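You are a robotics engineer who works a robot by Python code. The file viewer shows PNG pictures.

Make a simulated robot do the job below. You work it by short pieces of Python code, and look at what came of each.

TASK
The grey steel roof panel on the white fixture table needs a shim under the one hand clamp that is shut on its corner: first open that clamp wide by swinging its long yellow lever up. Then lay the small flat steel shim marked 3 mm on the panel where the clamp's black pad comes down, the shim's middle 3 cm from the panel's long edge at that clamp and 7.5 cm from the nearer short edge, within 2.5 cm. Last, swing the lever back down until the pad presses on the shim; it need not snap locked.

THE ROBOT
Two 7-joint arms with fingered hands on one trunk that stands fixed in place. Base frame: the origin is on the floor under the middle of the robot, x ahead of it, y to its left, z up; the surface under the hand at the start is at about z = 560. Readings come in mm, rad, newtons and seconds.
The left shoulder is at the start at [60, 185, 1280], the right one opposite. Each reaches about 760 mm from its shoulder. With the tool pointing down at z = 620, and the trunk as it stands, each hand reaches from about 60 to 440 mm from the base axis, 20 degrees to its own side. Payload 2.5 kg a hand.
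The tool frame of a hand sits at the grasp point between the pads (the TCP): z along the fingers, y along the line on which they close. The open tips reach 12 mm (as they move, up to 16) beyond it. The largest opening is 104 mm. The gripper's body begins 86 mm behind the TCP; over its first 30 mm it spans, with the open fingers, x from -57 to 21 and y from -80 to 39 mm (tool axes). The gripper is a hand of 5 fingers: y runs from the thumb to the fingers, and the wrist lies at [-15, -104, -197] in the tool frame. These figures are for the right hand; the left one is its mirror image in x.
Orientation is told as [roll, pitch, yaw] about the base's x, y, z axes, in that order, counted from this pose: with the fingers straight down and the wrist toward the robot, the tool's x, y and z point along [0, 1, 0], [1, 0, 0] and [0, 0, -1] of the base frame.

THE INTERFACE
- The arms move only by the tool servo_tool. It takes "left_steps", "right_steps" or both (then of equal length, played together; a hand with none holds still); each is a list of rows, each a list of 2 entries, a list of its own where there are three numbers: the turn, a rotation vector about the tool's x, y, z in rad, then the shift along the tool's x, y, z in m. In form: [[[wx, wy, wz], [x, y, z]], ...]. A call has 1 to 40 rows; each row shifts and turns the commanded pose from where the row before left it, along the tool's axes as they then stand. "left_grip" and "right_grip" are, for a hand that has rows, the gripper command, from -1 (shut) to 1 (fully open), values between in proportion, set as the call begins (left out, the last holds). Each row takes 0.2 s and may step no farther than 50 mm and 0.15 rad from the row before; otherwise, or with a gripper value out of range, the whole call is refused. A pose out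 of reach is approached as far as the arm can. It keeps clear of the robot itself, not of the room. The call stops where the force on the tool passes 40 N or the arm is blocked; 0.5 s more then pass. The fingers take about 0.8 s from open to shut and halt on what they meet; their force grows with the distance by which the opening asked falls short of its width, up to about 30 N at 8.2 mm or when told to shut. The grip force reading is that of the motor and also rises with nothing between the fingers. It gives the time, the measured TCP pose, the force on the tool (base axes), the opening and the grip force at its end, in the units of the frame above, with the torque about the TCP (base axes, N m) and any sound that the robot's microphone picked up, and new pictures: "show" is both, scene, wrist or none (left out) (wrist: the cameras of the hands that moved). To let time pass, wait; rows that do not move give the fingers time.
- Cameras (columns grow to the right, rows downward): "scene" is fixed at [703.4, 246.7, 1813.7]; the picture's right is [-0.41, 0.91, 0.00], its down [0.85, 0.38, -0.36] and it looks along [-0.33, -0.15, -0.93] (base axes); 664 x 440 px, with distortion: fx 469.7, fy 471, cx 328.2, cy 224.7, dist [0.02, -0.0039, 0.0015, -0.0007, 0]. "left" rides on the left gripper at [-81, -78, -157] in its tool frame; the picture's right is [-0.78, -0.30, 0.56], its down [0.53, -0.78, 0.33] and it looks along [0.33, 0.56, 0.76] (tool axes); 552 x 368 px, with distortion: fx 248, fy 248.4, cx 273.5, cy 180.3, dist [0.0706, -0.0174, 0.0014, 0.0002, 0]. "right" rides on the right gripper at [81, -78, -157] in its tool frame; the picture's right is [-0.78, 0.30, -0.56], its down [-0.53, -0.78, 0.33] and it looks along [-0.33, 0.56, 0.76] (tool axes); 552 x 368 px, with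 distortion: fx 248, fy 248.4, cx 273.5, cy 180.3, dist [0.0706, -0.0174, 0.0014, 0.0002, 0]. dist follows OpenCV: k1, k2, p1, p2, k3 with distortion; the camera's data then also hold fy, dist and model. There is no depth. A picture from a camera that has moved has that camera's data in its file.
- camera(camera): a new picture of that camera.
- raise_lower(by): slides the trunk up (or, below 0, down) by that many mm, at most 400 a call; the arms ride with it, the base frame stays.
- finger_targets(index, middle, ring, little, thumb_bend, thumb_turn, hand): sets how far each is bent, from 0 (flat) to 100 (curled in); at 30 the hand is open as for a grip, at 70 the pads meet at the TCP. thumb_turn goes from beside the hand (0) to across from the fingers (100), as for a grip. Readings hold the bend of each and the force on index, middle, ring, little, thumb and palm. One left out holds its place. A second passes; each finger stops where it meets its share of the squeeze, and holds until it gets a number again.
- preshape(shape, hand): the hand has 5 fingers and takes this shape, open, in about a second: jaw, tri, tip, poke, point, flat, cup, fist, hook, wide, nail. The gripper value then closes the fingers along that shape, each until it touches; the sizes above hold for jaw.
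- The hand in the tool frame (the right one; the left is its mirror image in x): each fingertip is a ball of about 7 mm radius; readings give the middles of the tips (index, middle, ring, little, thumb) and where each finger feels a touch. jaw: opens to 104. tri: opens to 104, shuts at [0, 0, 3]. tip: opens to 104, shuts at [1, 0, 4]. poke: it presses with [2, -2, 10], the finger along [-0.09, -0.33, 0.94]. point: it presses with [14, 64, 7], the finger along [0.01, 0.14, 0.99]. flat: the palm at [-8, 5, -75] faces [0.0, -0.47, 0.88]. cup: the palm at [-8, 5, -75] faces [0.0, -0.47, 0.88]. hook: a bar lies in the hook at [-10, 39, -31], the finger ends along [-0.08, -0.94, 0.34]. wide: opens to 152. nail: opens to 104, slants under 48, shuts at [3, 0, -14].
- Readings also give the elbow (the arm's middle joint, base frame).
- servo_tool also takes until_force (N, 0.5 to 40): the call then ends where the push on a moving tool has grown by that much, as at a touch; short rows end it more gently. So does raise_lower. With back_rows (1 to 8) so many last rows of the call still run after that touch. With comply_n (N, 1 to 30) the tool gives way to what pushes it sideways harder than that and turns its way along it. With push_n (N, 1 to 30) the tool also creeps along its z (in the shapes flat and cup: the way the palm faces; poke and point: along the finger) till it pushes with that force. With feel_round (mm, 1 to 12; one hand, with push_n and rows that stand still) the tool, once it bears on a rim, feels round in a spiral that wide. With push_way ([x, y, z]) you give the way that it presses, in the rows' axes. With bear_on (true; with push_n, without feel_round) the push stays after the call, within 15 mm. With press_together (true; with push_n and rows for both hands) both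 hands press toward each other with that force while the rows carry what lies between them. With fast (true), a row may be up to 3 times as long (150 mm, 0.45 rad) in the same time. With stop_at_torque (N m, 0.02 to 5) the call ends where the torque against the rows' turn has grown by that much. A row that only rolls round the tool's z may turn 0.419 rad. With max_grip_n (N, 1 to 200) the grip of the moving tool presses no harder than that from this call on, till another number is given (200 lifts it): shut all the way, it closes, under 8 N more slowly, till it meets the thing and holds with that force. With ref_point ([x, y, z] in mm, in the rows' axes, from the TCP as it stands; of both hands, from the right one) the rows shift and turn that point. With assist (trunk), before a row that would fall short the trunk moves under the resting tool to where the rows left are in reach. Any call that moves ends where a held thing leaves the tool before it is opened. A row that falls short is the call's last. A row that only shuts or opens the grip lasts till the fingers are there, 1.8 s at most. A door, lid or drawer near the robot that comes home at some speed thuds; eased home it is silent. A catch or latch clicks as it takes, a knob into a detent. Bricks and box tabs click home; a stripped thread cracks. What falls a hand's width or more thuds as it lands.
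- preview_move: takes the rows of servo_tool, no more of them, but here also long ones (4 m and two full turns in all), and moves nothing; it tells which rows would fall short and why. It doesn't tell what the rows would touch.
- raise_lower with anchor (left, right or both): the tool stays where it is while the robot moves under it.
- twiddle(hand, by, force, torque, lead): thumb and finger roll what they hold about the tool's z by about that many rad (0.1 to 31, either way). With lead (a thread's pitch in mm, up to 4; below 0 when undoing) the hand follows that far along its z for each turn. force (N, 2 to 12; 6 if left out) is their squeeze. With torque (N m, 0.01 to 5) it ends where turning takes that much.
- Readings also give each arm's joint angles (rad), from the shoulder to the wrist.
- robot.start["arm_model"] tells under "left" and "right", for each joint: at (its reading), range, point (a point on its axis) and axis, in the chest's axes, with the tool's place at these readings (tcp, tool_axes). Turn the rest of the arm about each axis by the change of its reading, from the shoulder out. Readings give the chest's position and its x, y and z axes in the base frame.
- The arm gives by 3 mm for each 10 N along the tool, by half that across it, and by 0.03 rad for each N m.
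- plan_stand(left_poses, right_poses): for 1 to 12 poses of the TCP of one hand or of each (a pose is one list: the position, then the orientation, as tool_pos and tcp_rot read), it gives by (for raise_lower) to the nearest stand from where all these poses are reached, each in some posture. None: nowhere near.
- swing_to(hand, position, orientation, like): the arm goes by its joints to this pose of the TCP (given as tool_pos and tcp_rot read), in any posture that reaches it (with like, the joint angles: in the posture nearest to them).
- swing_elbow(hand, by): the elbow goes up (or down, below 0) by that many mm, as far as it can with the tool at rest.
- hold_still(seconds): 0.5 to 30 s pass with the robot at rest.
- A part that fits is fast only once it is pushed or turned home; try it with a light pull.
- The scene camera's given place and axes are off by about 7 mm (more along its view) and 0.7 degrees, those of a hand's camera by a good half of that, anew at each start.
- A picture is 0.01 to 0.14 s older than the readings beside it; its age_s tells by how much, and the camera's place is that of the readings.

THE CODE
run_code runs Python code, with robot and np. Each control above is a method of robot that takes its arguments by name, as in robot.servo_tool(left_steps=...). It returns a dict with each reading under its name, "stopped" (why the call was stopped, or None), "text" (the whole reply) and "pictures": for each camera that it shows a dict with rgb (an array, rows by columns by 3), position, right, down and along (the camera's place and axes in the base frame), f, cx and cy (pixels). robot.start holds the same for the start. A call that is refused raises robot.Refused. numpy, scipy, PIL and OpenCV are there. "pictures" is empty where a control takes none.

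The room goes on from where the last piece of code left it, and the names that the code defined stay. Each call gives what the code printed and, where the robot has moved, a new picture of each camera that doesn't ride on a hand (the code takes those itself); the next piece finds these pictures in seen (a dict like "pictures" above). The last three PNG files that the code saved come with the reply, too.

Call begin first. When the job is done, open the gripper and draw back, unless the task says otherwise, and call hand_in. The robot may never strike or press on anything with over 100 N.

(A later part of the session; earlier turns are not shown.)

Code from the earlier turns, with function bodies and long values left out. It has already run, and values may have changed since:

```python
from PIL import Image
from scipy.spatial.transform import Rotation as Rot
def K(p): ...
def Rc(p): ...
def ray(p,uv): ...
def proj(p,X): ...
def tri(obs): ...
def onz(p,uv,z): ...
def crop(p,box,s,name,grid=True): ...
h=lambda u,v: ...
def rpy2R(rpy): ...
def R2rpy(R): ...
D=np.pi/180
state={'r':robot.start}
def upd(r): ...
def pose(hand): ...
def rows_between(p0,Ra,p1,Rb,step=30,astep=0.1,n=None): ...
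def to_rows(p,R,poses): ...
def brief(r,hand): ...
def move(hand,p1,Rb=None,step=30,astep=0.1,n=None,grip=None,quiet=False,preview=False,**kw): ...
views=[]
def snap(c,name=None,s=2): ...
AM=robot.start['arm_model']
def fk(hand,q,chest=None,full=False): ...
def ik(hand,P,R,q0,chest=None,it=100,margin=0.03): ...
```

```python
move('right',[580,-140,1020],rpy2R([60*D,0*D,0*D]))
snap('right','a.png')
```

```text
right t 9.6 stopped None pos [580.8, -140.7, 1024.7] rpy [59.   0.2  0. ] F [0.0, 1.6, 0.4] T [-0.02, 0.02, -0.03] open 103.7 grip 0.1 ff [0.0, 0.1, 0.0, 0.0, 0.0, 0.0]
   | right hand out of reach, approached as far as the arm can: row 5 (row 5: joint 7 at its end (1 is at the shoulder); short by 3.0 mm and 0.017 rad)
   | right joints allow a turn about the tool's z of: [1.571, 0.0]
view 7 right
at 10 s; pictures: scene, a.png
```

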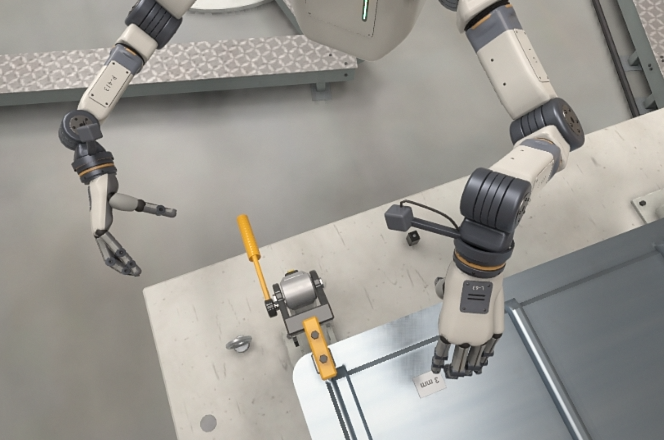

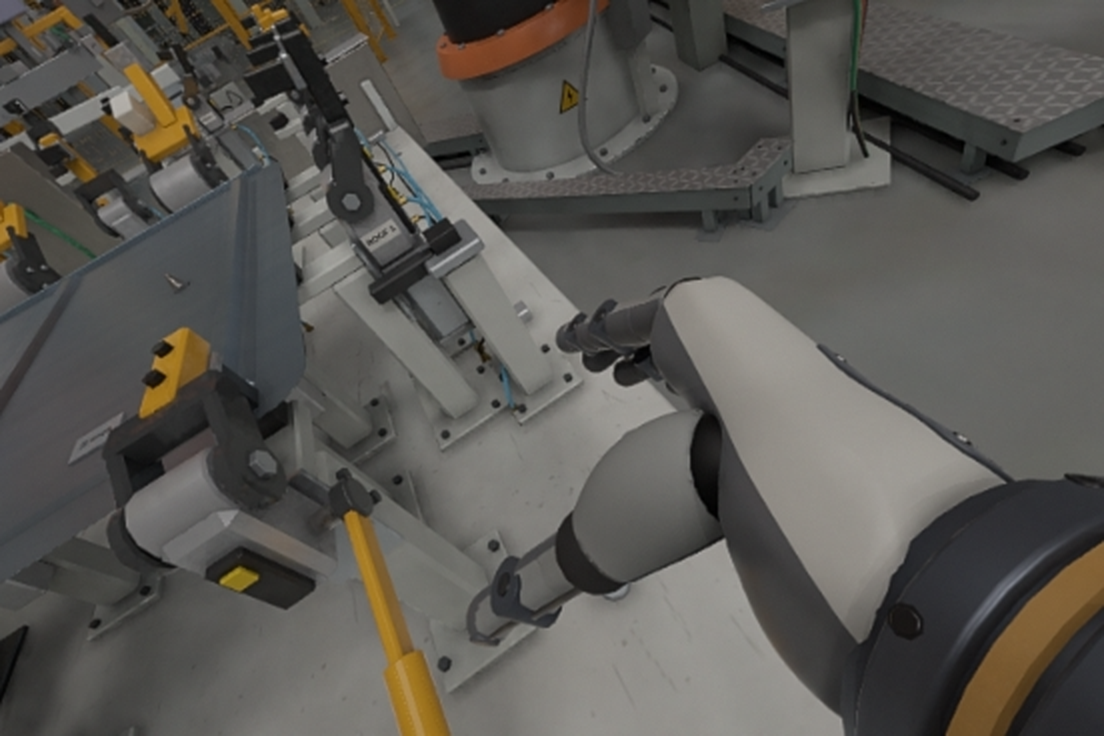

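```python
from scipy.optimize import least_squares
obs={
0:dict(bN=(314.5,334.5),bF=(322.9,358.3),ec=(411.5,377.3),ef=(437.7,367.5),i_f=(446.5,387.5),ic=(420.3,398.1),disc=h(416,846),tc=h(287,578),hub=(270.2,307.3),gs=(254.2,256.9),ge=(241.2,216.5)),
1:dict(bN=(338.3,164.3),bF=(316.8,161.3),disc=h(810,267),ic=(266.5,226.3),ec=(278.8,231.3),ef=(271.5,255),i_f=(258.5,249),FL=h(761,470),NL=h(838,499),gs=(515.5,184),pR=h(706,269),fl=h(797,421)),
2:dict(bN=(16.3,66.3),bF=(9,36.5),disc=h(345,324),tc=h(453,529),hub=(97,172),gs=(112.7,245),ge=(125,311),NL=h(58,448),NR=h(173,430),pL=h(242,231),pR=h(307,232)),
3:dict(ic=h(568,504),ec=h(604,496),ef=h(613,562),i_f=h(575,569),bN=h(674,257),bF=h(623,280),tc=h(976,107),gs=h(993,177),NR=h(847,368),NL=h(870,442),FL=h(782,454),fl=h(849,290)),
4:dict(ic=h(638,404),ec=h(670,427),ef=h(632,479),i_f=h(600,453),bN=h(997,292),bF=h(897,261),disc=h(1080,238),pR=h(910,206),FL=h(898,486),NL=h(1003,556)),
5:dict(bN=h(378,61),bF=h(393,33),disc=h(467,362),tc=h(449,604),hub=h(371,255),gs=h(312,378),ge=h(254,502),NL=h(220,328),NR=h(298,362),FR=h(328,308),FL=h(257,273)),
6:dict(bN=h(42,371),bF=h(43,323),disc=h(516,446),tc=h(710,684),hub=h(269,532),gs=h(331,712),FR=h(361,530),NR=h(376,606),NL=h(289,647),pL=h(409,390),pR=h(463,368),fr=h(200,502)),
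7:dict(bN=h(152,378),bF=h(161,348),hub=h(351,499),gs=h(404,660),FR=h(493,545),NL=h(443,663),fr=h(263,463),pL=h(521,409),pR=h(568,378)),
}
cal={c:np.zeros(6) for c in ['scene','left','right']}
def cor(p,c=None):
    c=cal[p['cam']] if c is None else c
    R=Rc(p); q=dict(p); q['position']=np.array(p['position'])+R@c[:3]; R2=R@Rot.from_rotvec(c[3:]).as_matrix()
    q['right'],q['down'],q['along']=R2.T; return q
def BA(obs):
    names=sorted({n for o in obs.values() for n in o if sum(n in oo for oo in obs.values())>1})
    X0=np.array([tri([(views[i],o[n]) for i,o in obs.items() if n in o])[0] for n in names])
    cams=['scene','left','right']; vs=list(obs)
    def f(x,pr=False):
        cs={c:x[6*i:6*i+6] for i,c in enumerate(cams)}; dv=x[18:18+6*len(vs)].reshape(-1,6); X=x[18+6*len(vs):].reshape(-1,3); res=[]
        for k,i in enumerate(vs):
            ns=[n for n in obs[i] if n in names]
            e=proj(cor(views[i],cs[views[i]['cam']]+dv[k]),X[[names.index(n) for n in ns]])-np.array([obs[i][n] for n in ns])
            if pr: print(i,{n:round(float(np.linalg.norm(ee)),1) for n,ee in zip(ns,e)})
            res.append(e.ravel()/0.6)
            res.append(np.r_[dv[k][:3]/0.5,dv[k][3:]/0.0015]*(10 if views[i]['cam']=='scene' else 1))
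        for c in cams:
            s=1 if c=='scene' else 0.55
            res.append(np.r_[cs[c][:3]/(np.array([5,5,8])*s),cs[c][3:]/(0.009*s)])
        return np.concatenate(res)
    x0=np.r_[np.zeros(18+6*len(vs)),X0.ravel()]
    s=least_squares(f,x0,loss='soft_l1',x_scale='jac'); f(s.x,True)
    for i,c in enumerate(cams): cal[c]=s.x[6*i:6*i+6]; print(c,cal[c][:3],cal[c][3:]/D)
    return dict(zip(names,s.x[18+6*len(vs):].reshape(-1,3)))
P=BA(obs)
for n in P: print(n,P[n])
```

```text
0 {'bN': 0.2, 'bF': 0.2, 'ec': 0.4, 'ef': 0.3, 'i_f': 0.1, 'ic': 0.2, 'disc': 0.3, 'tc': 0.3, 'hub': 0.2, 'gs': 0.4, 'ge': 0.2}
1 {'bN': 0.3, 'bF': 0.0, 'disc': 0.2, 'ic': 0.5, 'ec': 0.3, 'ef': 0.3, 'i_f': 0.4, 'FL': 0.4, 'NL': 0.7, 'gs': 0.2, 'pR': 0.1, 'fl': 0.9}
2 {'bN': 0.2, 'bF': 0.2, 'disc': 0.1, 'tc': 0.1, 'hub': 0.3, 'gs': 0.2, 'ge': 0.5, 'NL': 0.2, 'NR': 0.1, 'pL': 0.2, 'pR': 0.2}
3 {'ic': 0.3, 'ec': 0.1, 'ef': 0.3, 'i_f': 0.0, 'bN': 0.1, 'bF': 0.1, 'tc': 0.1, 'gs': 0.0, 'NR': 0.5, 'NL': 0.2, 'FL': 0.5, 'fl': 0.6}
4 {'ic': 1.2, 'ec': 0.1, 'ef': 0.4, 'i_f': 0.4, 'bN': 0.1, 'bF': 0.2, 'disc': 0.3, 'pR': 0.1, 'FL': 0.2, 'NL': 0.3}
5 {'bN': 0.3, 'bF': 0.3, 'disc': 0.1, 'tc': 0.5, 'hub': 2.0, 'gs': 1.1, 'ge': 0.4, 'NL': 0.1, 'NR': 0.3, 'FR': 0.2, 'FL': 0.8}
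6 {'bN': 0.3, 'bF': 0.2, 'disc': 0.1, 'tc': 0.4, 'hub': 2.4, 'gs': 1.1, 'FR': 0.3, 'NR': 0.3, 'NL': 0.1, 'pL': 0.1, 'pR': 0.3, 'fr': 0.3}
7 {'bN': 0.4, 'bF': 0.1, 'hub': 1.4, 'gs': 1.1, 'FR': 0.2, 'NL': 0.2, 'fr': 0.4, 'pL': 0.2, 'pR': 0.2}
scene [0.592 2.735 2.552] [-0.334  0.34  -0.392]
left [ 1.216 -0.261  2.233] [0.13  0.444 0.181]
right [ -1.335  -2.241 -10.057] [0.083 0.135 0.016]
FL [596.878 239.346 581.396]
FR [666.177 164.573 575.65 ]
NL [521.615 172.9   579.611]
NR [588.503  96.002 579.921]
bF [ 641.236  216.799 1030.578]
bN [ 612.878  188.34  1030.723]
disc [855.249   5.371 558.795]
ec [599.732 366.721 956.798]
ef [565.955 402.013 954.541]
fl [518.537 155.051 979.477]
fr [580.235  91.662 980.994]
ge [429.332 -76.678 856.546]
gs [505.087  -2.393 878.638]
hub [587.399  80.8   912.419]
i_f [590.029 427.188 954.169]
ic [624.806 391.723 954.255]
pL [888.852 202.474 579.389]
pR [956.261 136.036 577.239]
tc [ 636.901 -321.506  552.895]
at 10 s; pictures: none, as the robot has not moved
```

```python
U=np.array([1,1,0])/2**.5; V=np.array([1,-1,0])/2**.5; Z=np.array([0,0,1.])
HUB=np.array([587.4,80.8,912.4])
def ldir(phi): return -U*np.cos(phi)+Z*np.sin(phi)
def ltan(phi): return U*np.sin(phi)+Z*np.cos(phi)
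def lpose(phi,r=195,tilt=0,side=0,roll=0,off=np.zeros(3)):
    z=-ldir(phi); y=ltan(phi); x=np.cross(y,z)
    R=np.array([x,y,z]).T@Rot.from_rotvec([0,side,0]).as_matrix()@Rot.from_rotvec([tilt,0,0]).as_matrix()@Rot.from_rotvec([0,0,roll]).as_matrix()
    return HUB+r*ldir(phi)-R@off,R
rng=np.random.default_rng(0)
rgR=np.array(AM['right']['range'])
def arc_test(chest,tilt,side,roll=0,tries=8,phis=np.arange(-14,131,8)):
    best=None
    for t in range(tries):
        q0=rgR[:,0]+(rgR[:,1]-rgR[:,0])*(0.2+0.6*rng.random(7))
        q,e=ik('right',*lpose(phis[0]*D,tilt=tilt,side=side,roll=roll),q0,chest,it=40)
        if e>0.01: continue
        qs=q.copy(); last=phis[0]
        for ph in phis[1:]:
            q2,e=ik('right',*lpose(ph*D,tilt=tilt,side=side,roll=roll),q,chest,it=15)
            if e>0.01:break
            q=q2;last=ph
        if best is None or last>best[0]: best=(last,qs,q)
    return best
import time;t0=time.time()
for chest in [1050,1150,1250]:
  for tilt in [0,20]:
    for side in [0,-25,25]:
        print(chest,tilt,side,arc_test(chest,tilt*D,side*D,tries=6))
print(time.time()-t0)
print(lpose(0,tilt=20*D)[1][:,2],lpose(0,side=25*D)[1][:,2])
```

```text
1050 0 0 (np.int64(82), array([ 0.664,  0.647, -1.495,  1.343,  0.959,  1.484, -0.077]), array([ 2.345, -0.029, -2.353,  0.751,  2.832, -0.969, -0.299]))
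1050 0 -25 (np.int64(90), array([ 1.02 ,  0.454, -2.179,  1.517, -1.483, -1.97 ,  2.467]), array([ 2.182, -0.322, -1.96 ,  0.335,  2.019, -1.229, -0.258]))
1050 0 25 (np.int64(74), array([ 0.378, -0.029,  0.228,  0.954, -0.831,  1.718,  1.198]), array([ 1.518, -0.205,  0.173,  0.914, -2.477,  1.767,  2.953]))
1050 20 0 (np.int64(74), array([-0.02 ,  0.465, -0.348,  1.74 , -0.135,  0.676,  0.672]), array([ 2.071, -0.096, -1.439,  0.408,  1.829, -1.49 , -0.188]))
1050 20 -25 (np.int64(10), array([ 0.461,  0.767, -1.341,  1.924, -1.676, -1.147,  2.295]), array([ 0.716,  0.963, -1.174,  2.461, -0.627, -0.987,  1.425]))
1050 20 25 (np.int64(66), array([ 0.436, -0.307,  0.745,  1.37 ,  1.585, -1.864, -1.578]), array([ 1.677, -0.131,  0.041,  0.619,  0.782, -1.846, -0.284]))
1150 0 0 (np.int64(90), array([ 0.439,  0.234, -1.023,  0.572,  0.487,  1.726,  0.286]), array([ 1.692, -0.174, -0.776,  0.539,  1.038, -1.411, -0.166]))
1150 0 -25 (np.int64(90), array([ 0.062, -0.104, -0.122,  0.889, -0.146,  1.466,  0.195]), array([ 1.545, -0.208, -0.785,  0.93 ,  0.558, -1.525, -0.109]))
1150 0 25 None
1150 20 0 (np.int64(74), array([ 0.909,  0.615, -2.097,  1.275, -1.816, -1.522,  2.972]), array([ 2.113,  0.114, -1.998,  0.975,  2.226, -1.033, -0.036]))
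1150 20 -25 (np.int64(82), array([-0.218, -0.047, -0.134,  1.476, -0.263,  0.834,  0.321]), array([ 1.623, -0.324, -0.705,  0.721,  0.439, -1.687, -0.112]))
1150 20 25 (np.int64(74), array([ 0.449,  0.415, -0.694,  0.819, -0.198,  1.464,  0.775]), array([ 1.835, -0.034, -1.685,  0.294, -0.738,  1.447,  2.726]))
1250 0 0 None
1250 0 -25 None
1250 0 25 None
1250 20 0 (np.int64(82), array([ 0.471, -0.02 ,  1.119,  0.151,  1.383, -1.769, -2.675]), array([ 1.397, -0.371, -0.091,  0.607,  0.193, -1.608, -0.351]))
1250 20 -25 (np.int64(82), array([ 0.43 ,  0.26 , -1.634,  0.741, -1.804, -1.583,  2.911]), array([ 1.604, -0.105, -1.378,  0.955,  0.959, -1.429,  0.226]))
1250 20 25 None
5.129547119140625
[ 0.664  0.664 -0.342] [0.342 0.94  0.   ]
at 10 s; pictures: none, as the robot has not moved
```

```python
def tiltf(ph): return (12-(ph+14)*0.30)
def arc_all(chest,side,tries=25,phis=np.arange(-14,131,8)):
    out=[]
    for t in range(tries):
        q0=rgR[:,0]+(rgR[:,1]-rgR[:,0])*(0.15+0.7*rng.random(7))
        q,e=ik('right',*lpose(phis[0]*D,tilt=tiltf(phis[0])*D,side=side),q0,chest,it=40)
        if e>0.01: continue
        qs=q.copy(); last=phis[0]
        for ph in phis[1:]:
            q2,e=ik('right',*lpose(ph*D,tilt=tiltf(ph)*D,side=side),q,chest,it=15)
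            if e>0.01:break
            q=q2;last=ph
        out.append((int(last),qs.round(2),q.round(2),fk('right',qs,chest,True)[2][3].round()))
    return sorted(out,key=lambda a:-a[0])
for chest in [1080,1130,1170]:
    for side in [0,-15]:
        print(chest,side)
        for o in arc_all(chest,side*D)[:4]: print('   ',*o)
```

```text
1080 0
    98 [ 0.   -0.18  0.26  1.46 -0.94  1.26  1.09] [ 1.68 -0.3  -0.18  0.56 -2.61  1.38  2.86] [  80. -143.  813.]
    98 [-0.01 -0.15  0.23  1.46  2.24 -1.24 -2.07] [ 1.72 -0.2  -0.52  0.56  0.87 -1.32 -0.2 ] [  78. -150.  812.]
    98 [-0.02 -0.02  0.08  1.46 -0.73  1.15  0.98] [ 2.21 -0.18 -2.54  0.56 -0.06  0.85  2.72] [  73. -180.  810.]
    98 [ 0.35  0.68 -1.04  1.46  0.65  1.11  0.07] [ 1.74 -0.17 -0.65  0.56  1.   -1.28 -0.17] [ 145. -341.  876.]
1080 -15
    98 [ 0.09  0.53 -0.77  1.59 -2.49 -0.96  2.97] [ 1.6  -0.31 -0.31  0.77 -2.7   1.42  2.81] [  96. -309.  842.]
    98 [ 0.03  0.46 -0.66  1.59  0.52  0.91 -0.08] [ 1.62 -0.26 -0.42  0.77  0.56 -1.39 -0.29] [  82. -295.  834.]
    98 [-0.16 -0.18  0.09  1.59 -0.7   0.98  0.78] [ 1.88 -0.04 -1.28  0.77  1.38 -1.1  -0.08] [  37. -139.  814.]
    98 [ 0.07  0.51 -0.74  1.59  0.61  0.95 -0.14] [ 1.61 -0.29 -0.34  0.77  0.48 -1.41 -0.32] [  91. -305.  839.]
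1130 0
    98 [ 1.04  0.45 -2.41  1.19 -1.57 -1.83  2.97] [ 2.17 -0.07 -2.35  0.8  -0.35  0.66  2.82] [ 267. -291.  992.]
    98 [ 1.04  0.45 -2.41  1.19 -1.57 -1.83  2.97] [ 2.17 -0.07 -2.35  0.8  -0.35  0.66  2.82] [ 267. -291.  992.]
    98 [ 0.2   0.46 -0.75  1.19  0.28  1.2   0.3 ] [ 1.66 -0.02 -1.    0.8   1.24 -1.15 -0.03] [ 125. -292.  890.]
    98 [ 0.07 -0.16  0.32  1.19 -0.93  1.42  0.95] [ 1.47 -0.27 -0.26  0.8  -2.6   1.39  2.9 ] [  97. -147.  864.]
1130 -15
    106 [ 0.08  0.41 -0.74  1.34  0.49  1.1  -0.03] [ 1.77 -0.37 -0.59  0.25  0.77 -1.15 -0.42] [  95. -280.  879.]
    106 [ 0.21  0.5  -0.98  1.34 -2.41 -1.19  2.97] [ 1.77 -0.37 -0.6   0.25 -2.37  1.15  2.72] [ 121. -301.  893.]
    106 [-0.07 -0.31  0.32  1.34 -0.87  1.25  0.78] [ 1.77 -0.37 -0.6   0.25 -2.37  1.15  2.72] [  62. -108.  870.]
    106 [-0.11 -0.07 -0.01  1.34 -0.47  1.1   0.57] [ 1.85 -0.36 -1.19  0.18  1.39 -1.07 -0.42] [  51. -166.  860.]
1170 0
    106 [ 0.26 -0.28  0.77  0.9   1.83 -1.72 -2.25] [ 1.72 -0.37 -0.19  0.15  0.54 -1.12 -0.4 ] [ 141. -123.  919.]
    106 [ 0.5   0.47 -1.4   0.9   0.79  1.5   0.1 ] [ 1.86 -0.34 -2.42  0.15  2.83 -0.98 -0.42] [ 182. -289.  952.]
    106 [ 0.14 -0.08  0.25  0.9  -0.82  1.51  0.77] [ 1.72 -0.37 -0.27  0.15 -2.52  1.11  2.75] [ 118. -168.  906.]
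    106 [ 0.74  0.44 -1.97  0.9   1.25  1.69 -0.02] [ 1.86 -0.34 -2.42  0.15  2.83 -0.98 -0.42] [ 224. -284.  978.]
1170 -15
    106 [-0.02 -0.11  0.08  1.08 -0.52  1.28  0.53] [ 1.74 -0.2  -1.33  0.53  1.37 -1.02 -0.21] [  74. -157.  901.]
    106 [ 0.04  0.2  -0.47  1.08  0.12  1.21  0.2 ] [ 1.6  -0.27 -0.77  0.53  0.82 -1.16 -0.29] [  88. -229.  904.]
    106 [-0.01  0.04 -0.18  1.08 -0.22  1.22  0.38] [ 1.68 -0.22 -1.09  0.53  1.13 -1.08 -0.24] [  76. -192.  900.]
    106 [ 0.01 -0.25  0.34  1.08  2.33 -1.37 -2.49] [ 1.53 -0.37 -0.35  0.53  0.42 -1.23 -0.4 ] [  81. -124.  907.]
at 10 s; pictures: none, as the robot has not moved
```

```python
move('left',[480,390,1150],rpy2R([0,0,-35*D]))
move('right',[450,-250,1080],rpy2R([20*D,-40*D,10*D]))
r=upd(robot.raise_lower(by=-150,anchor='both')); brief(r,'left'); brief(r,'right'); print(r['chest position'],r['left_elbow'],r['right_elbow'],r['right_joint angles'])
snap('left','a.png');snap('right','b.png')
```

```text
left t 12.1 stopped None pos [479.2, 390.6, 1150.8] rpy [  0.1  -0.3 -34.9] F [-0.2, 0.2, 0.3] T [0.02, -0.04, 0.03] open 103.6 grip 0.1 ff [0.0, 0.0, 0.0, 0.1, 0.0, 0.1]
   | left joints allow a turn about the tool's z of: [0.873, -3.142]
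right t 13.4 stopped None pos [532.4, -181.9, 1044.4] rpy [ 46.4 -15.3  -0.3] F [0.5, 0.5, -0.9] T [0.02, -0.02, -0.01] open 103.7 grip 0.0 ff [0.0, 0.0, 0.1, 0.1, 0.0, 0.0]
   | right hand out of reach, approached as far as the arm can: row 4 (row 4: joint 7 at its end (1 is at the shoulder); short by 4.0 mm and 0.017 rad)
   | right joints allow a turn about the tool's z of: [0.0, 0.0]
left t 16.1 stopped None pos [480.4, 390.8, 1150.1] rpy [  0.   -0.3 -34.9] F [-0.2, -0.8, -0.1] T [0.02, 0.01, -0.03] open 103.6 grip 0.1 ff [0.0, 0.1, 0.0, 0.0, 0.0, 0.0]
right t 16.1 stopped None pos [532.3, -181.6, 1044.9] rpy [ 46.4 -15.4  -0.3] F [-0.2, 0.4, -0.6] T [-0.03, 0.02, -0.01] open 103.7 grip 0.0 ff [0.0, 0.1, 0.0, 0.0, 0.0, 0.0]
[1.4, 0.8, 1132.3] [233.0, 393.1, 1159.7] [172.5, -406.1, 1029.2] [0.703, 0.993, -0.358, 1.754, -1.63, 0.89, -2.608]
view 8 left
view 9 right
at 16 s; pictures: scene, a.png, b.png
```

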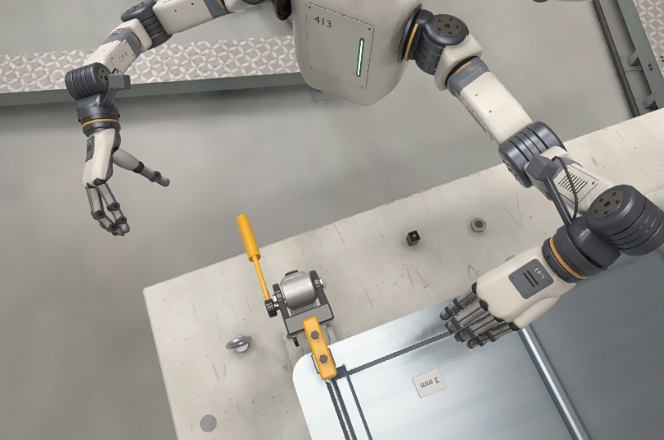

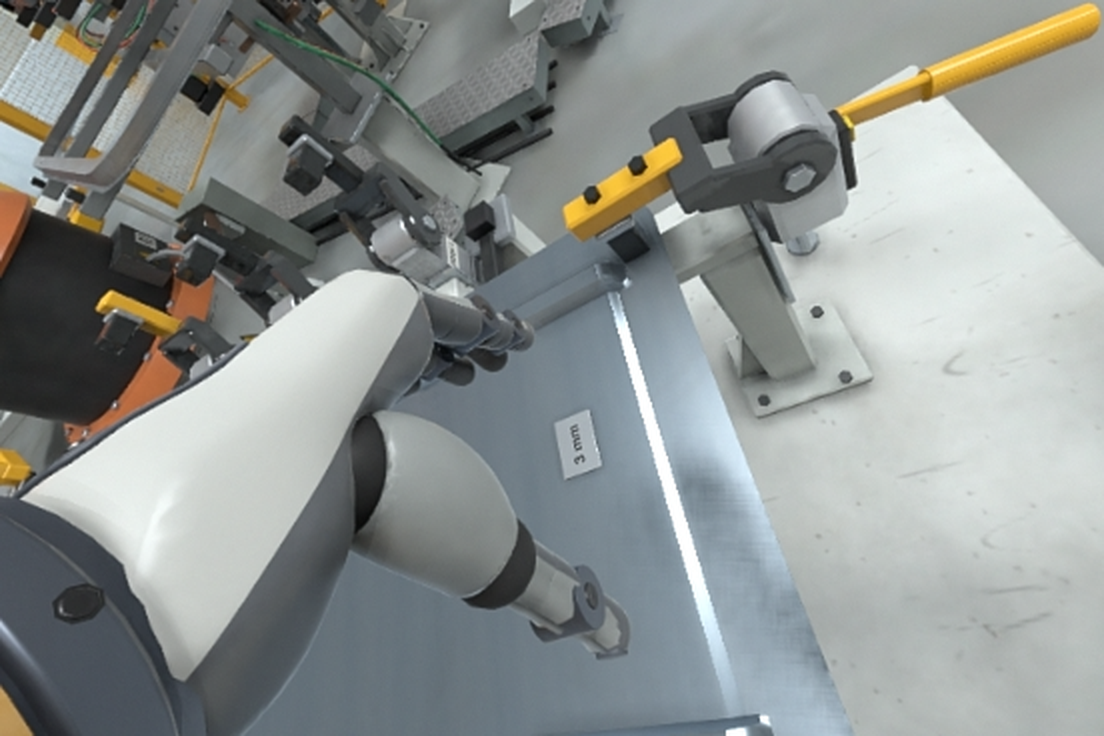

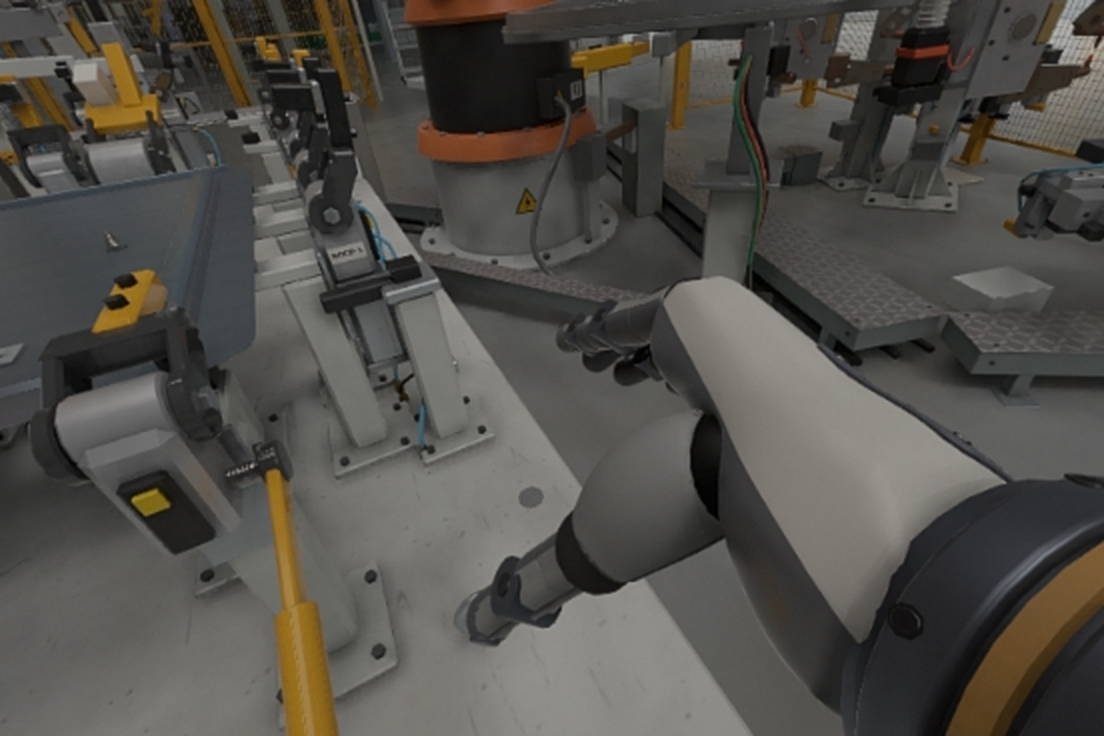

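```python
move('right',[500,-320,1060])
Rw=rpy2R([0,-75*D,5*D]); Pw=np.array([470,-320,1000.])
q,e=ik('right',Pw,Rw,[0.08,0.41,-0.74,1.34,0.49,1.1,-0.03]); print(q,e,state['r']['right_joint angles'])
q0=np.array(state['r']['right_joint angles'])
for s in np.linspace(0,1,9):
    p,R=fk('right',q0+(q-q0)*s); print(p.round(), (p+R@[81,-78,-157]).round())
```

```text
right t 17.6 stopped None pos [500.3, -320.5, 1059.1] rpy [ 46.1 -15.6  -0.3] F [0.0, 0.0, -0.2] T [-0.01, 0.02, 0.02] open 103.7 grip 0.0 ff [0.0, 0.0, 0.0, 0.1, 0.1, 0.1]
   | right joints allow a turn about the tool's z of: [2.269, 0.0]
[-0.5    0.912  0.201  2.025  1.205  0.47  -0.34 ] 4.1119223696781995e-05 [0.541, 1.004, 0.138, 1.468, -1.424, 1.271, -3.014]
[ 501. -320. 1060.] [ 381. -376. 1200.]
[ 478. -265. 1094.] [ 389. -395. 1207.]
[ 455. -244. 1134.] [ 407. -423. 1186.]
[ 445. -252. 1166.] [ 428. -442. 1135.]
[ 449. -280. 1177.] [ 439. -434. 1061.]
[ 463. -311. 1159.] [ 427. -396.  989.]
[ 477. -332. 1115.] [ 389. -338.  943.]
[ 481. -335. 1057.] [ 338. -283.  937.]
[ 470. -320. 1000.] [ 292. -254.  965.]
at 18 s; pictures: scene
```

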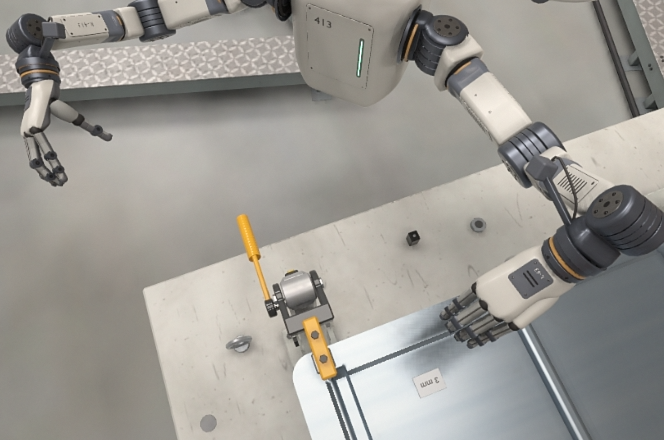

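```python
q,e=ik('right',Pw,Rw,[-0.3,0.5,-0.2,2.0,0.4,0.5,0.0]); print(q,e)
try:
    r=upd(robot.swing_to(hand='right',position=Pw.tolist(),orientation=R2rpy(Rw).tolist(),like=q.tolist())); brief(r,'right'); print(r['right_joint angles'],r['chest position'])
except robot.Refused as ex: print(ex)
SIDE=-10*D
Pp,Rp=lpose(-14*D,r=290,tilt=12*D,side=SIDE); print(Pp,R2rpy(Rp)/D)
move('right',Pp,Rp,preview=True);
```

```text
[-0.411  0.667  0.306  2.025  0.628  0.258  0.109] 1.1711366297954862e-05
it found no way there; nothing moved
[ 388.43  -118.17   842.243] [126.693 -86.997 -91.439]
right hand would fall short: row 1, 2, 3, 4, 5, 6, 7, 8, 9, 10, 11, 12, 13, 14 (row 1: joint 7 at its end (1 is at the shoulder); short by 9.0 mm and 0.052 rad; another posture of the arm reaches the last pose; with assist the robot looks for a place from which the rows are in reach)
right fingertips at the last pose, as now bent (base frame): [[387.0, -114.0, 902.0], [398.0, -127.0, 902.0], [404.0, -143.0, 901.0], [397.0, -166.0, 898.0], [389.0, -113.0, 784.0]]
at 18 s; pictures: scene
```

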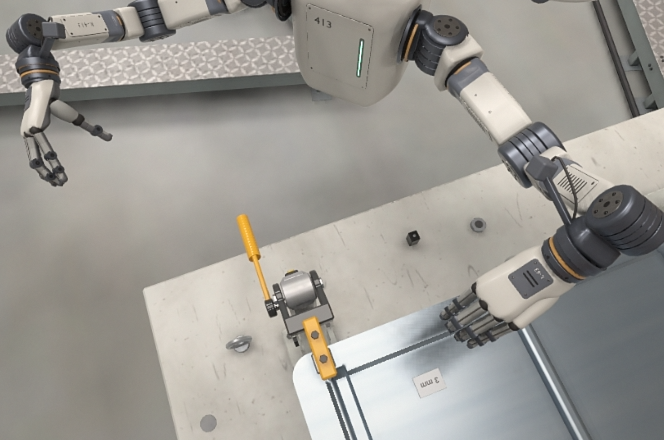

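```python
def swingq(hand,q):
    p,R=fk(hand,q)
    try:
        r=upd(robot.swing_to(hand=hand,position=p.tolist(),orientation=R2rpy(R).tolist(),like=list(map(float,q)))); brief(r,hand); print('  q',r[hand+'_joint angles'],r['chest position']); return True
    except robot.Refused as ex: print('refused',ex); return False
q0=np.array(state['r']['right_joint angles']); qT=np.array([-0.3,0.6,0.1,1.9,0.3,0.45,0.2])
print(fk('right',qT)[0],R2rpy(fk('right',qT)[1])/D)
for s in np.linspace(0,1,9):
    p,R=fk('right',q0+(qT-q0)*s); print(p.round(), (p+R@[81,-78,-157]).round())
for s in [0.25,0.5,0.75,1]:
    if not swingq('right',q0+(qT-q0)*s): break
```

```text
[ 478.84  -259.86   967.207] [-33.776 -77.207  43.912]
[ 501. -320. 1060.] [ 381. -376. 1200.]
[ 493. -269. 1078.] [ 404. -391. 1198.]
[ 487. -243. 1100.] [ 431. -415. 1166.]
[ 486. -239. 1115.] [ 453. -429. 1103.]
[ 491. -251. 1113.] [ 460. -417. 1020.]
[ 498. -265. 1090.] [ 442. -375.  942.]
[ 501. -273. 1052.] [ 401. -313.  892.]
[ 494. -271. 1008.] [ 348. -253.  883.]
[ 479. -260.  967.] [ 299. -218.  910.]
right t 19.8 stopped None pos [486.8, -242.1, 1101.2] rpy [103.7  19.5   1.3] F [0.3, 0.0, -0.3] T [-0.01, 0.01, 0.02] open 103.7 grip 0.1 ff [0.1, 0.0, 0.0, 0.1, 0.1, 0.0]
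  q [0.49, 1.319, -0.468, 1.574, -0.291, 0.798, -2.653] [1.1, -1.3, 1131.1]
refused it found no way there; nothing moved
at 20 s; pictures: scene
```

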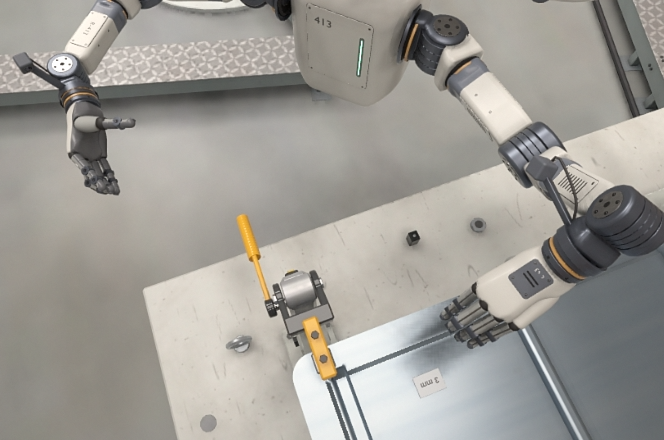

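```python
def qpath(hand,qT,n):
    q0=np.array(state['r'][hand+'_joint angles']); p0,Ra=pose(hand)
    pf,Rf=fk(hand,q0)
    ps=[fk(hand,q0+(qT-q0)*s) for s in np.linspace(0,1,n+1)[1:]]
    return to_rows(pf,Rf,ps)
rows=qpath('right',qT,34)
print(max(np.linalg.norm(r[0]) for r in rows),max(np.linalg.norm(r[1]) for r in rows))
print(robot.preview_move(right_steps=rows)['text'])
```

```text
0.11919318146607576 0.00691102640393798
every row is in reach
right fingertips at the last pose, as now bent (base frame): [[490.0, -245.0, 1024.0], [494.0, -262.0, 1027.0], [493.0, -279.0, 1030.0], [477.0, -297.0, 1033.0], [471.0, -270.0, 911.0]]
at 20 s; pictures: scene
```

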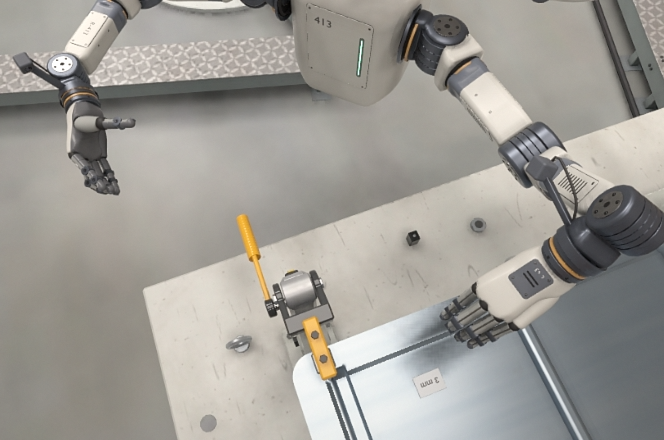

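```python
r=upd(robot.servo_tool(right_steps=rows)); brief(r,'right'); print(r['right_joint angles'],r['chest position'])
p0,Ra=pose('right')
ps=[(np.array([380,-190,850.]),Rp),(Pp,Rp)]+[lpose(ph*D,tilt=tiltf(ph)*D,side=SIDE) for ph in np.arange(-14,120,8)]
print(robot.preview_move(right_steps=to_rows(p0,Ra,ps))['text'])
```

```text
right t 27.0 stopped None pos [477.9, -260.6, 968.0] rpy [-35.1 -77.2  45. ] F [-0.5, -1.2, 0.6] T [0.05, 0.01, 0.03] open 103.7 grip 0.0 ff [0.1, 0.1, 0.0, 0.0, 0.0, 0.1]
   | right joints allow a turn about the tool's z of: [2.269, -2.443]
[-0.026, 1.225, -0.634, 1.902, 1.339, 0.967, -0.511] [0.6, 0.3, 1129.7]
right hand would fall short: row 18, 19 (row 18: the arm is stretched; short by 5.0 mm and 0.017 rad; no clear posture reaches the last pose from here; it does with the tool turned by [0.035, -0.524, 0.052] rad about the base axes; with assist the robot looks for a place from which the rows are in reach)
right fingertips at the last pose, as now bent (base frame): [[678.0, 184.0, 1089.0], [691.0, 174.0, 1091.0], [703.0, 163.0, 1097.0], [711.0, 153.0, 1118.0], [606.0, 91.0, 1087.0]]
at 27 s; pictures: scene
```

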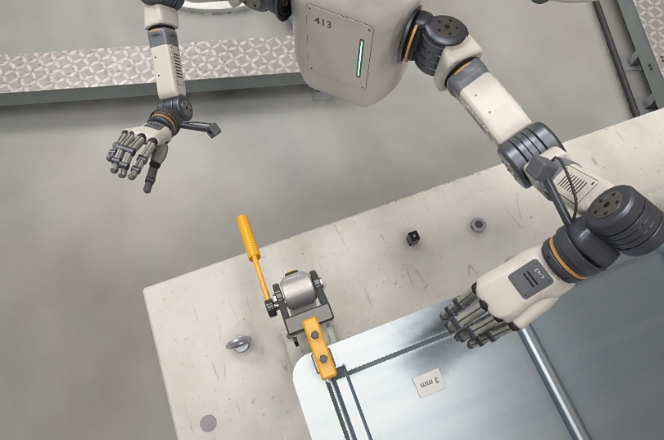

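```python
move('right',[380,-190,850.],Rp)
move('right',Pp,Rp)
print(state['r']['right_joint angles'],state['r']['right_elbow'],state['r']['chest position'])
from PIL import ImageDraw
def overlay(p,pts,name,s=2,box=None):
    im=Image.fromarray(p['rgb']); 
    if box is None: box=(0,0,im.width,im.height)
    im=im.crop(box); im=im.resize((im.width*s,im.height*s),Image.BICUBIC); d=ImageDraw.Draw(im)
    for X in pts:
        if (np.array(X)-p['position'])@p['along']<10: continue
        u,v=proj(cor(p),X)[0]; x,y=(u-box[0]+.5)*s,(v-box[1]+.5)*s
        d.ellipse([x-2,y-2,x+2,y+2],outline='red')
    im.save(name)
def tips(hand):
    p,R=pose(hand); return [p+R@np.array(t) for t in state['r'][hand+'_fingertips']]
pts=[P[k] for k in ['hub','gs','ge','bN','bF','fr']]+tips('right')
overlay(snap('right'),pts,'a.png'); overlay(snap('scene'),pts,'b.png',4,(140,100,400,400)); overlay(snap('left'),pts,'c.png')
```

```text
right t 28.8 stopped None pos [380.6, -188.0, 848.8] rpy [122.4 -86.9 -87.1] F [0.4, 0.0, -0.3] T [-0.01, 0.04, 0.0] open 103.7 grip 0.0 ff [0.0, 0.1, 0.0, 0.0, 0.0, 0.0]
   | right joints allow a turn about the tool's z of: [5.236, -2.793]
right t 29.9 stopped None pos [387.8, -118.6, 845.4] rpy [127.9 -87.3 -92.6] F [0.4, -0.5, 0.1] T [-0.01, 0.0, 0.01] open 103.7 grip 0.1 ff [0.1, 0.0, 0.1, 0.0, 0.1, 0.1]
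   | right joints allow a turn about the tool's z of: [2.793, -2.618]
[0.066, 0.714, -0.986, 1.36, 0.663, 1.393, -0.031] [85.5, -346.5, 916.0] [0.6, 0.2, 1129.9]
view 10 right
view 11 scene
view 12 left
at 30 s; pictures: scene, a.png, b.png, c.png
```

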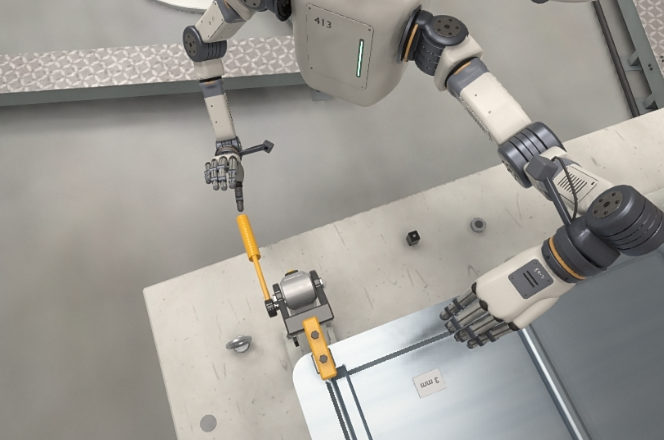

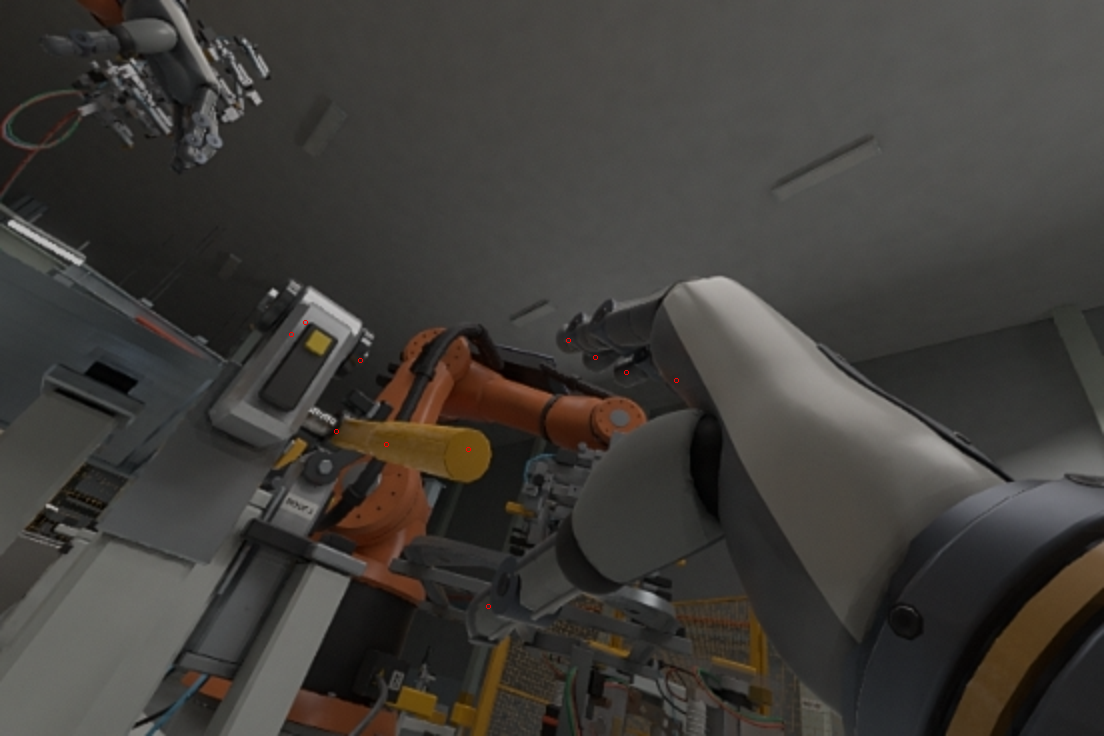

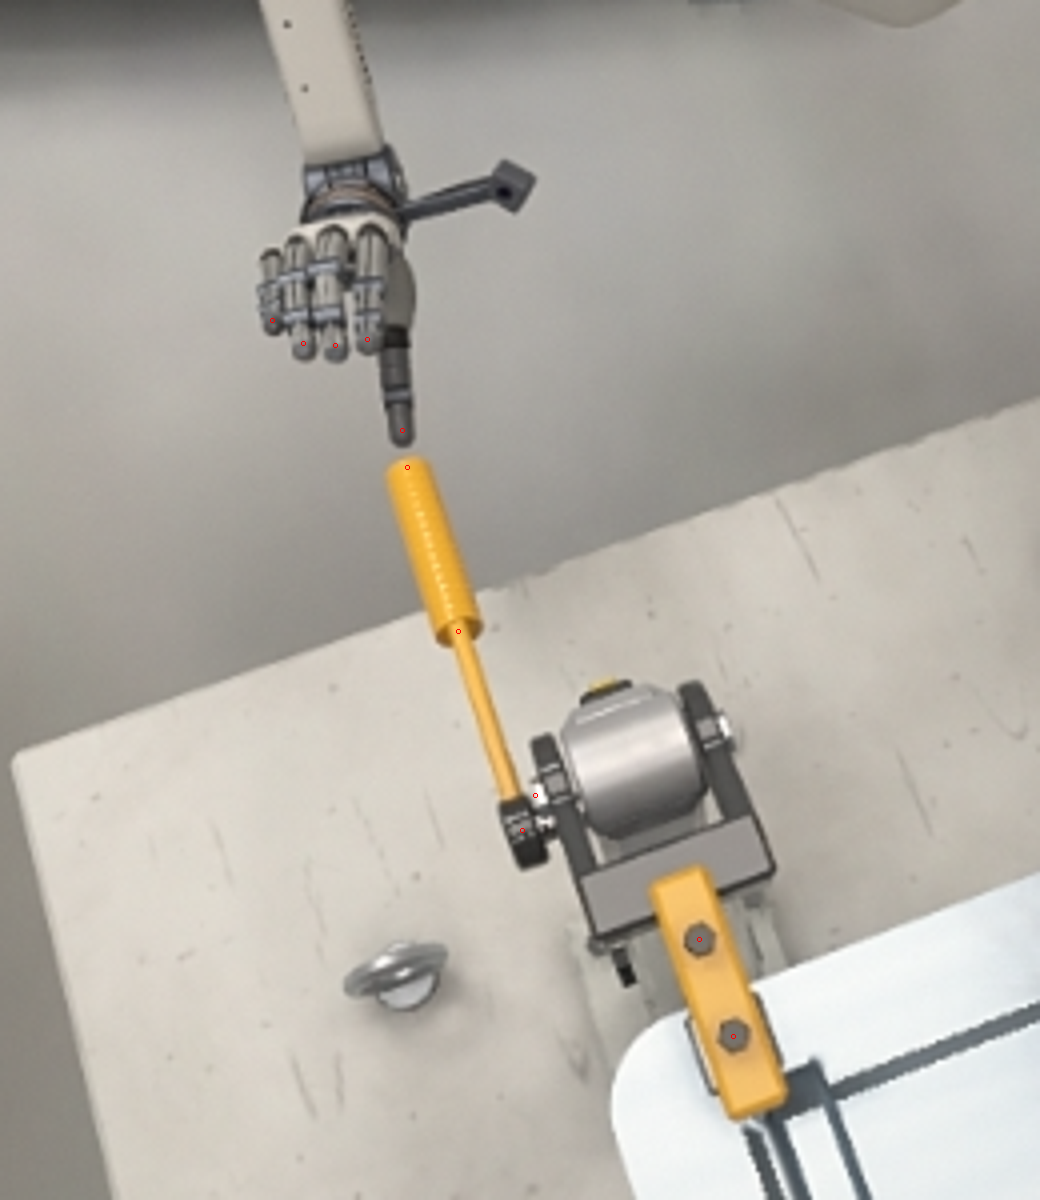

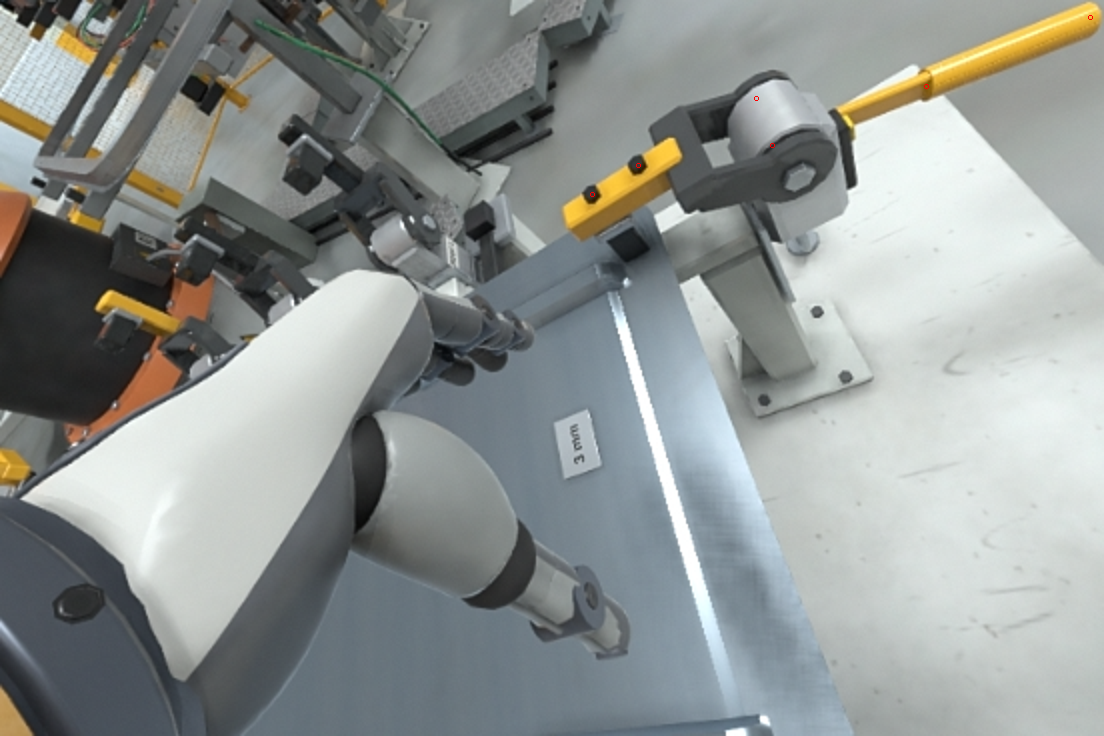

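```python
OFF=np.array([-1.5,0,0]); RG=200
Pg,Rg=lpose(-14.4*D,r=RG,tilt=12*D,side=SIDE,off=OFF)
move('right',Pg,Rg,step=15,until_force=5)
move('right',Pg,Rg,n=2)
r=upd(robot.servo_tool(right_steps=[[[0,0,0],[0,0,0]]]*6,right_grip=-1,max_grip_n=20)); brief(r,'right'); print(r['right_fingertips'])
overlay(snap('right'),pts[:3]+tips('right'),'a.png');overlay(snap('left'),pts[:3],'c.png')
```

```text
right t 34.0 stopped None pos [451.3, -56.4, 862.3] rpy [130.7 -86.3 -95.5] F [-0.8, 0.4, -0.9] T [-0.04, 0.0, -0.01] open 103.7 grip 0.1 ff [0.1, 0.0, 0.1, 0.1, 0.0, 0.1]
   | right joints allow a turn about the tool's z of: [2.443, -2.443]
right t 34.7 stopped None pos [449.3, -55.6, 863.1] rpy [135.1 -86.7 -99.9] F [-0.1, -0.5, -0.6] T [0.02, -0.04, 0.01] open 103.7 grip 0.3 ff [0.0, 0.0, 0.0, 0.0, 0.0, 0.0]
   | right joints allow a turn about the tool's z of: [2.443, -2.443]
right t 39.0 stopped None pos [449.1, -55.3, 862.9] rpy [ 136.4  -86.6 -101.1] F [0.5, 1.0, 0.2] T [0.07, -0.04, 0.01] open 17.3 grip 14.0 ff [7.9, 3.5, 0.0, 0.0, 13.0, 0.0]
   | right joints allow a turn about the tool's z of: [2.443, -2.443]
[[5.7, 14.9, 3.6], [-11.7, 14.6, 4.0], [-26.9, 9.3, -0.5], [-42.9, 10.5, -12.0], [0.2, -19.6, 2.4]]
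view 13 right
view 14 left
at 39 s; pictures: scene, a.png, c.png
```

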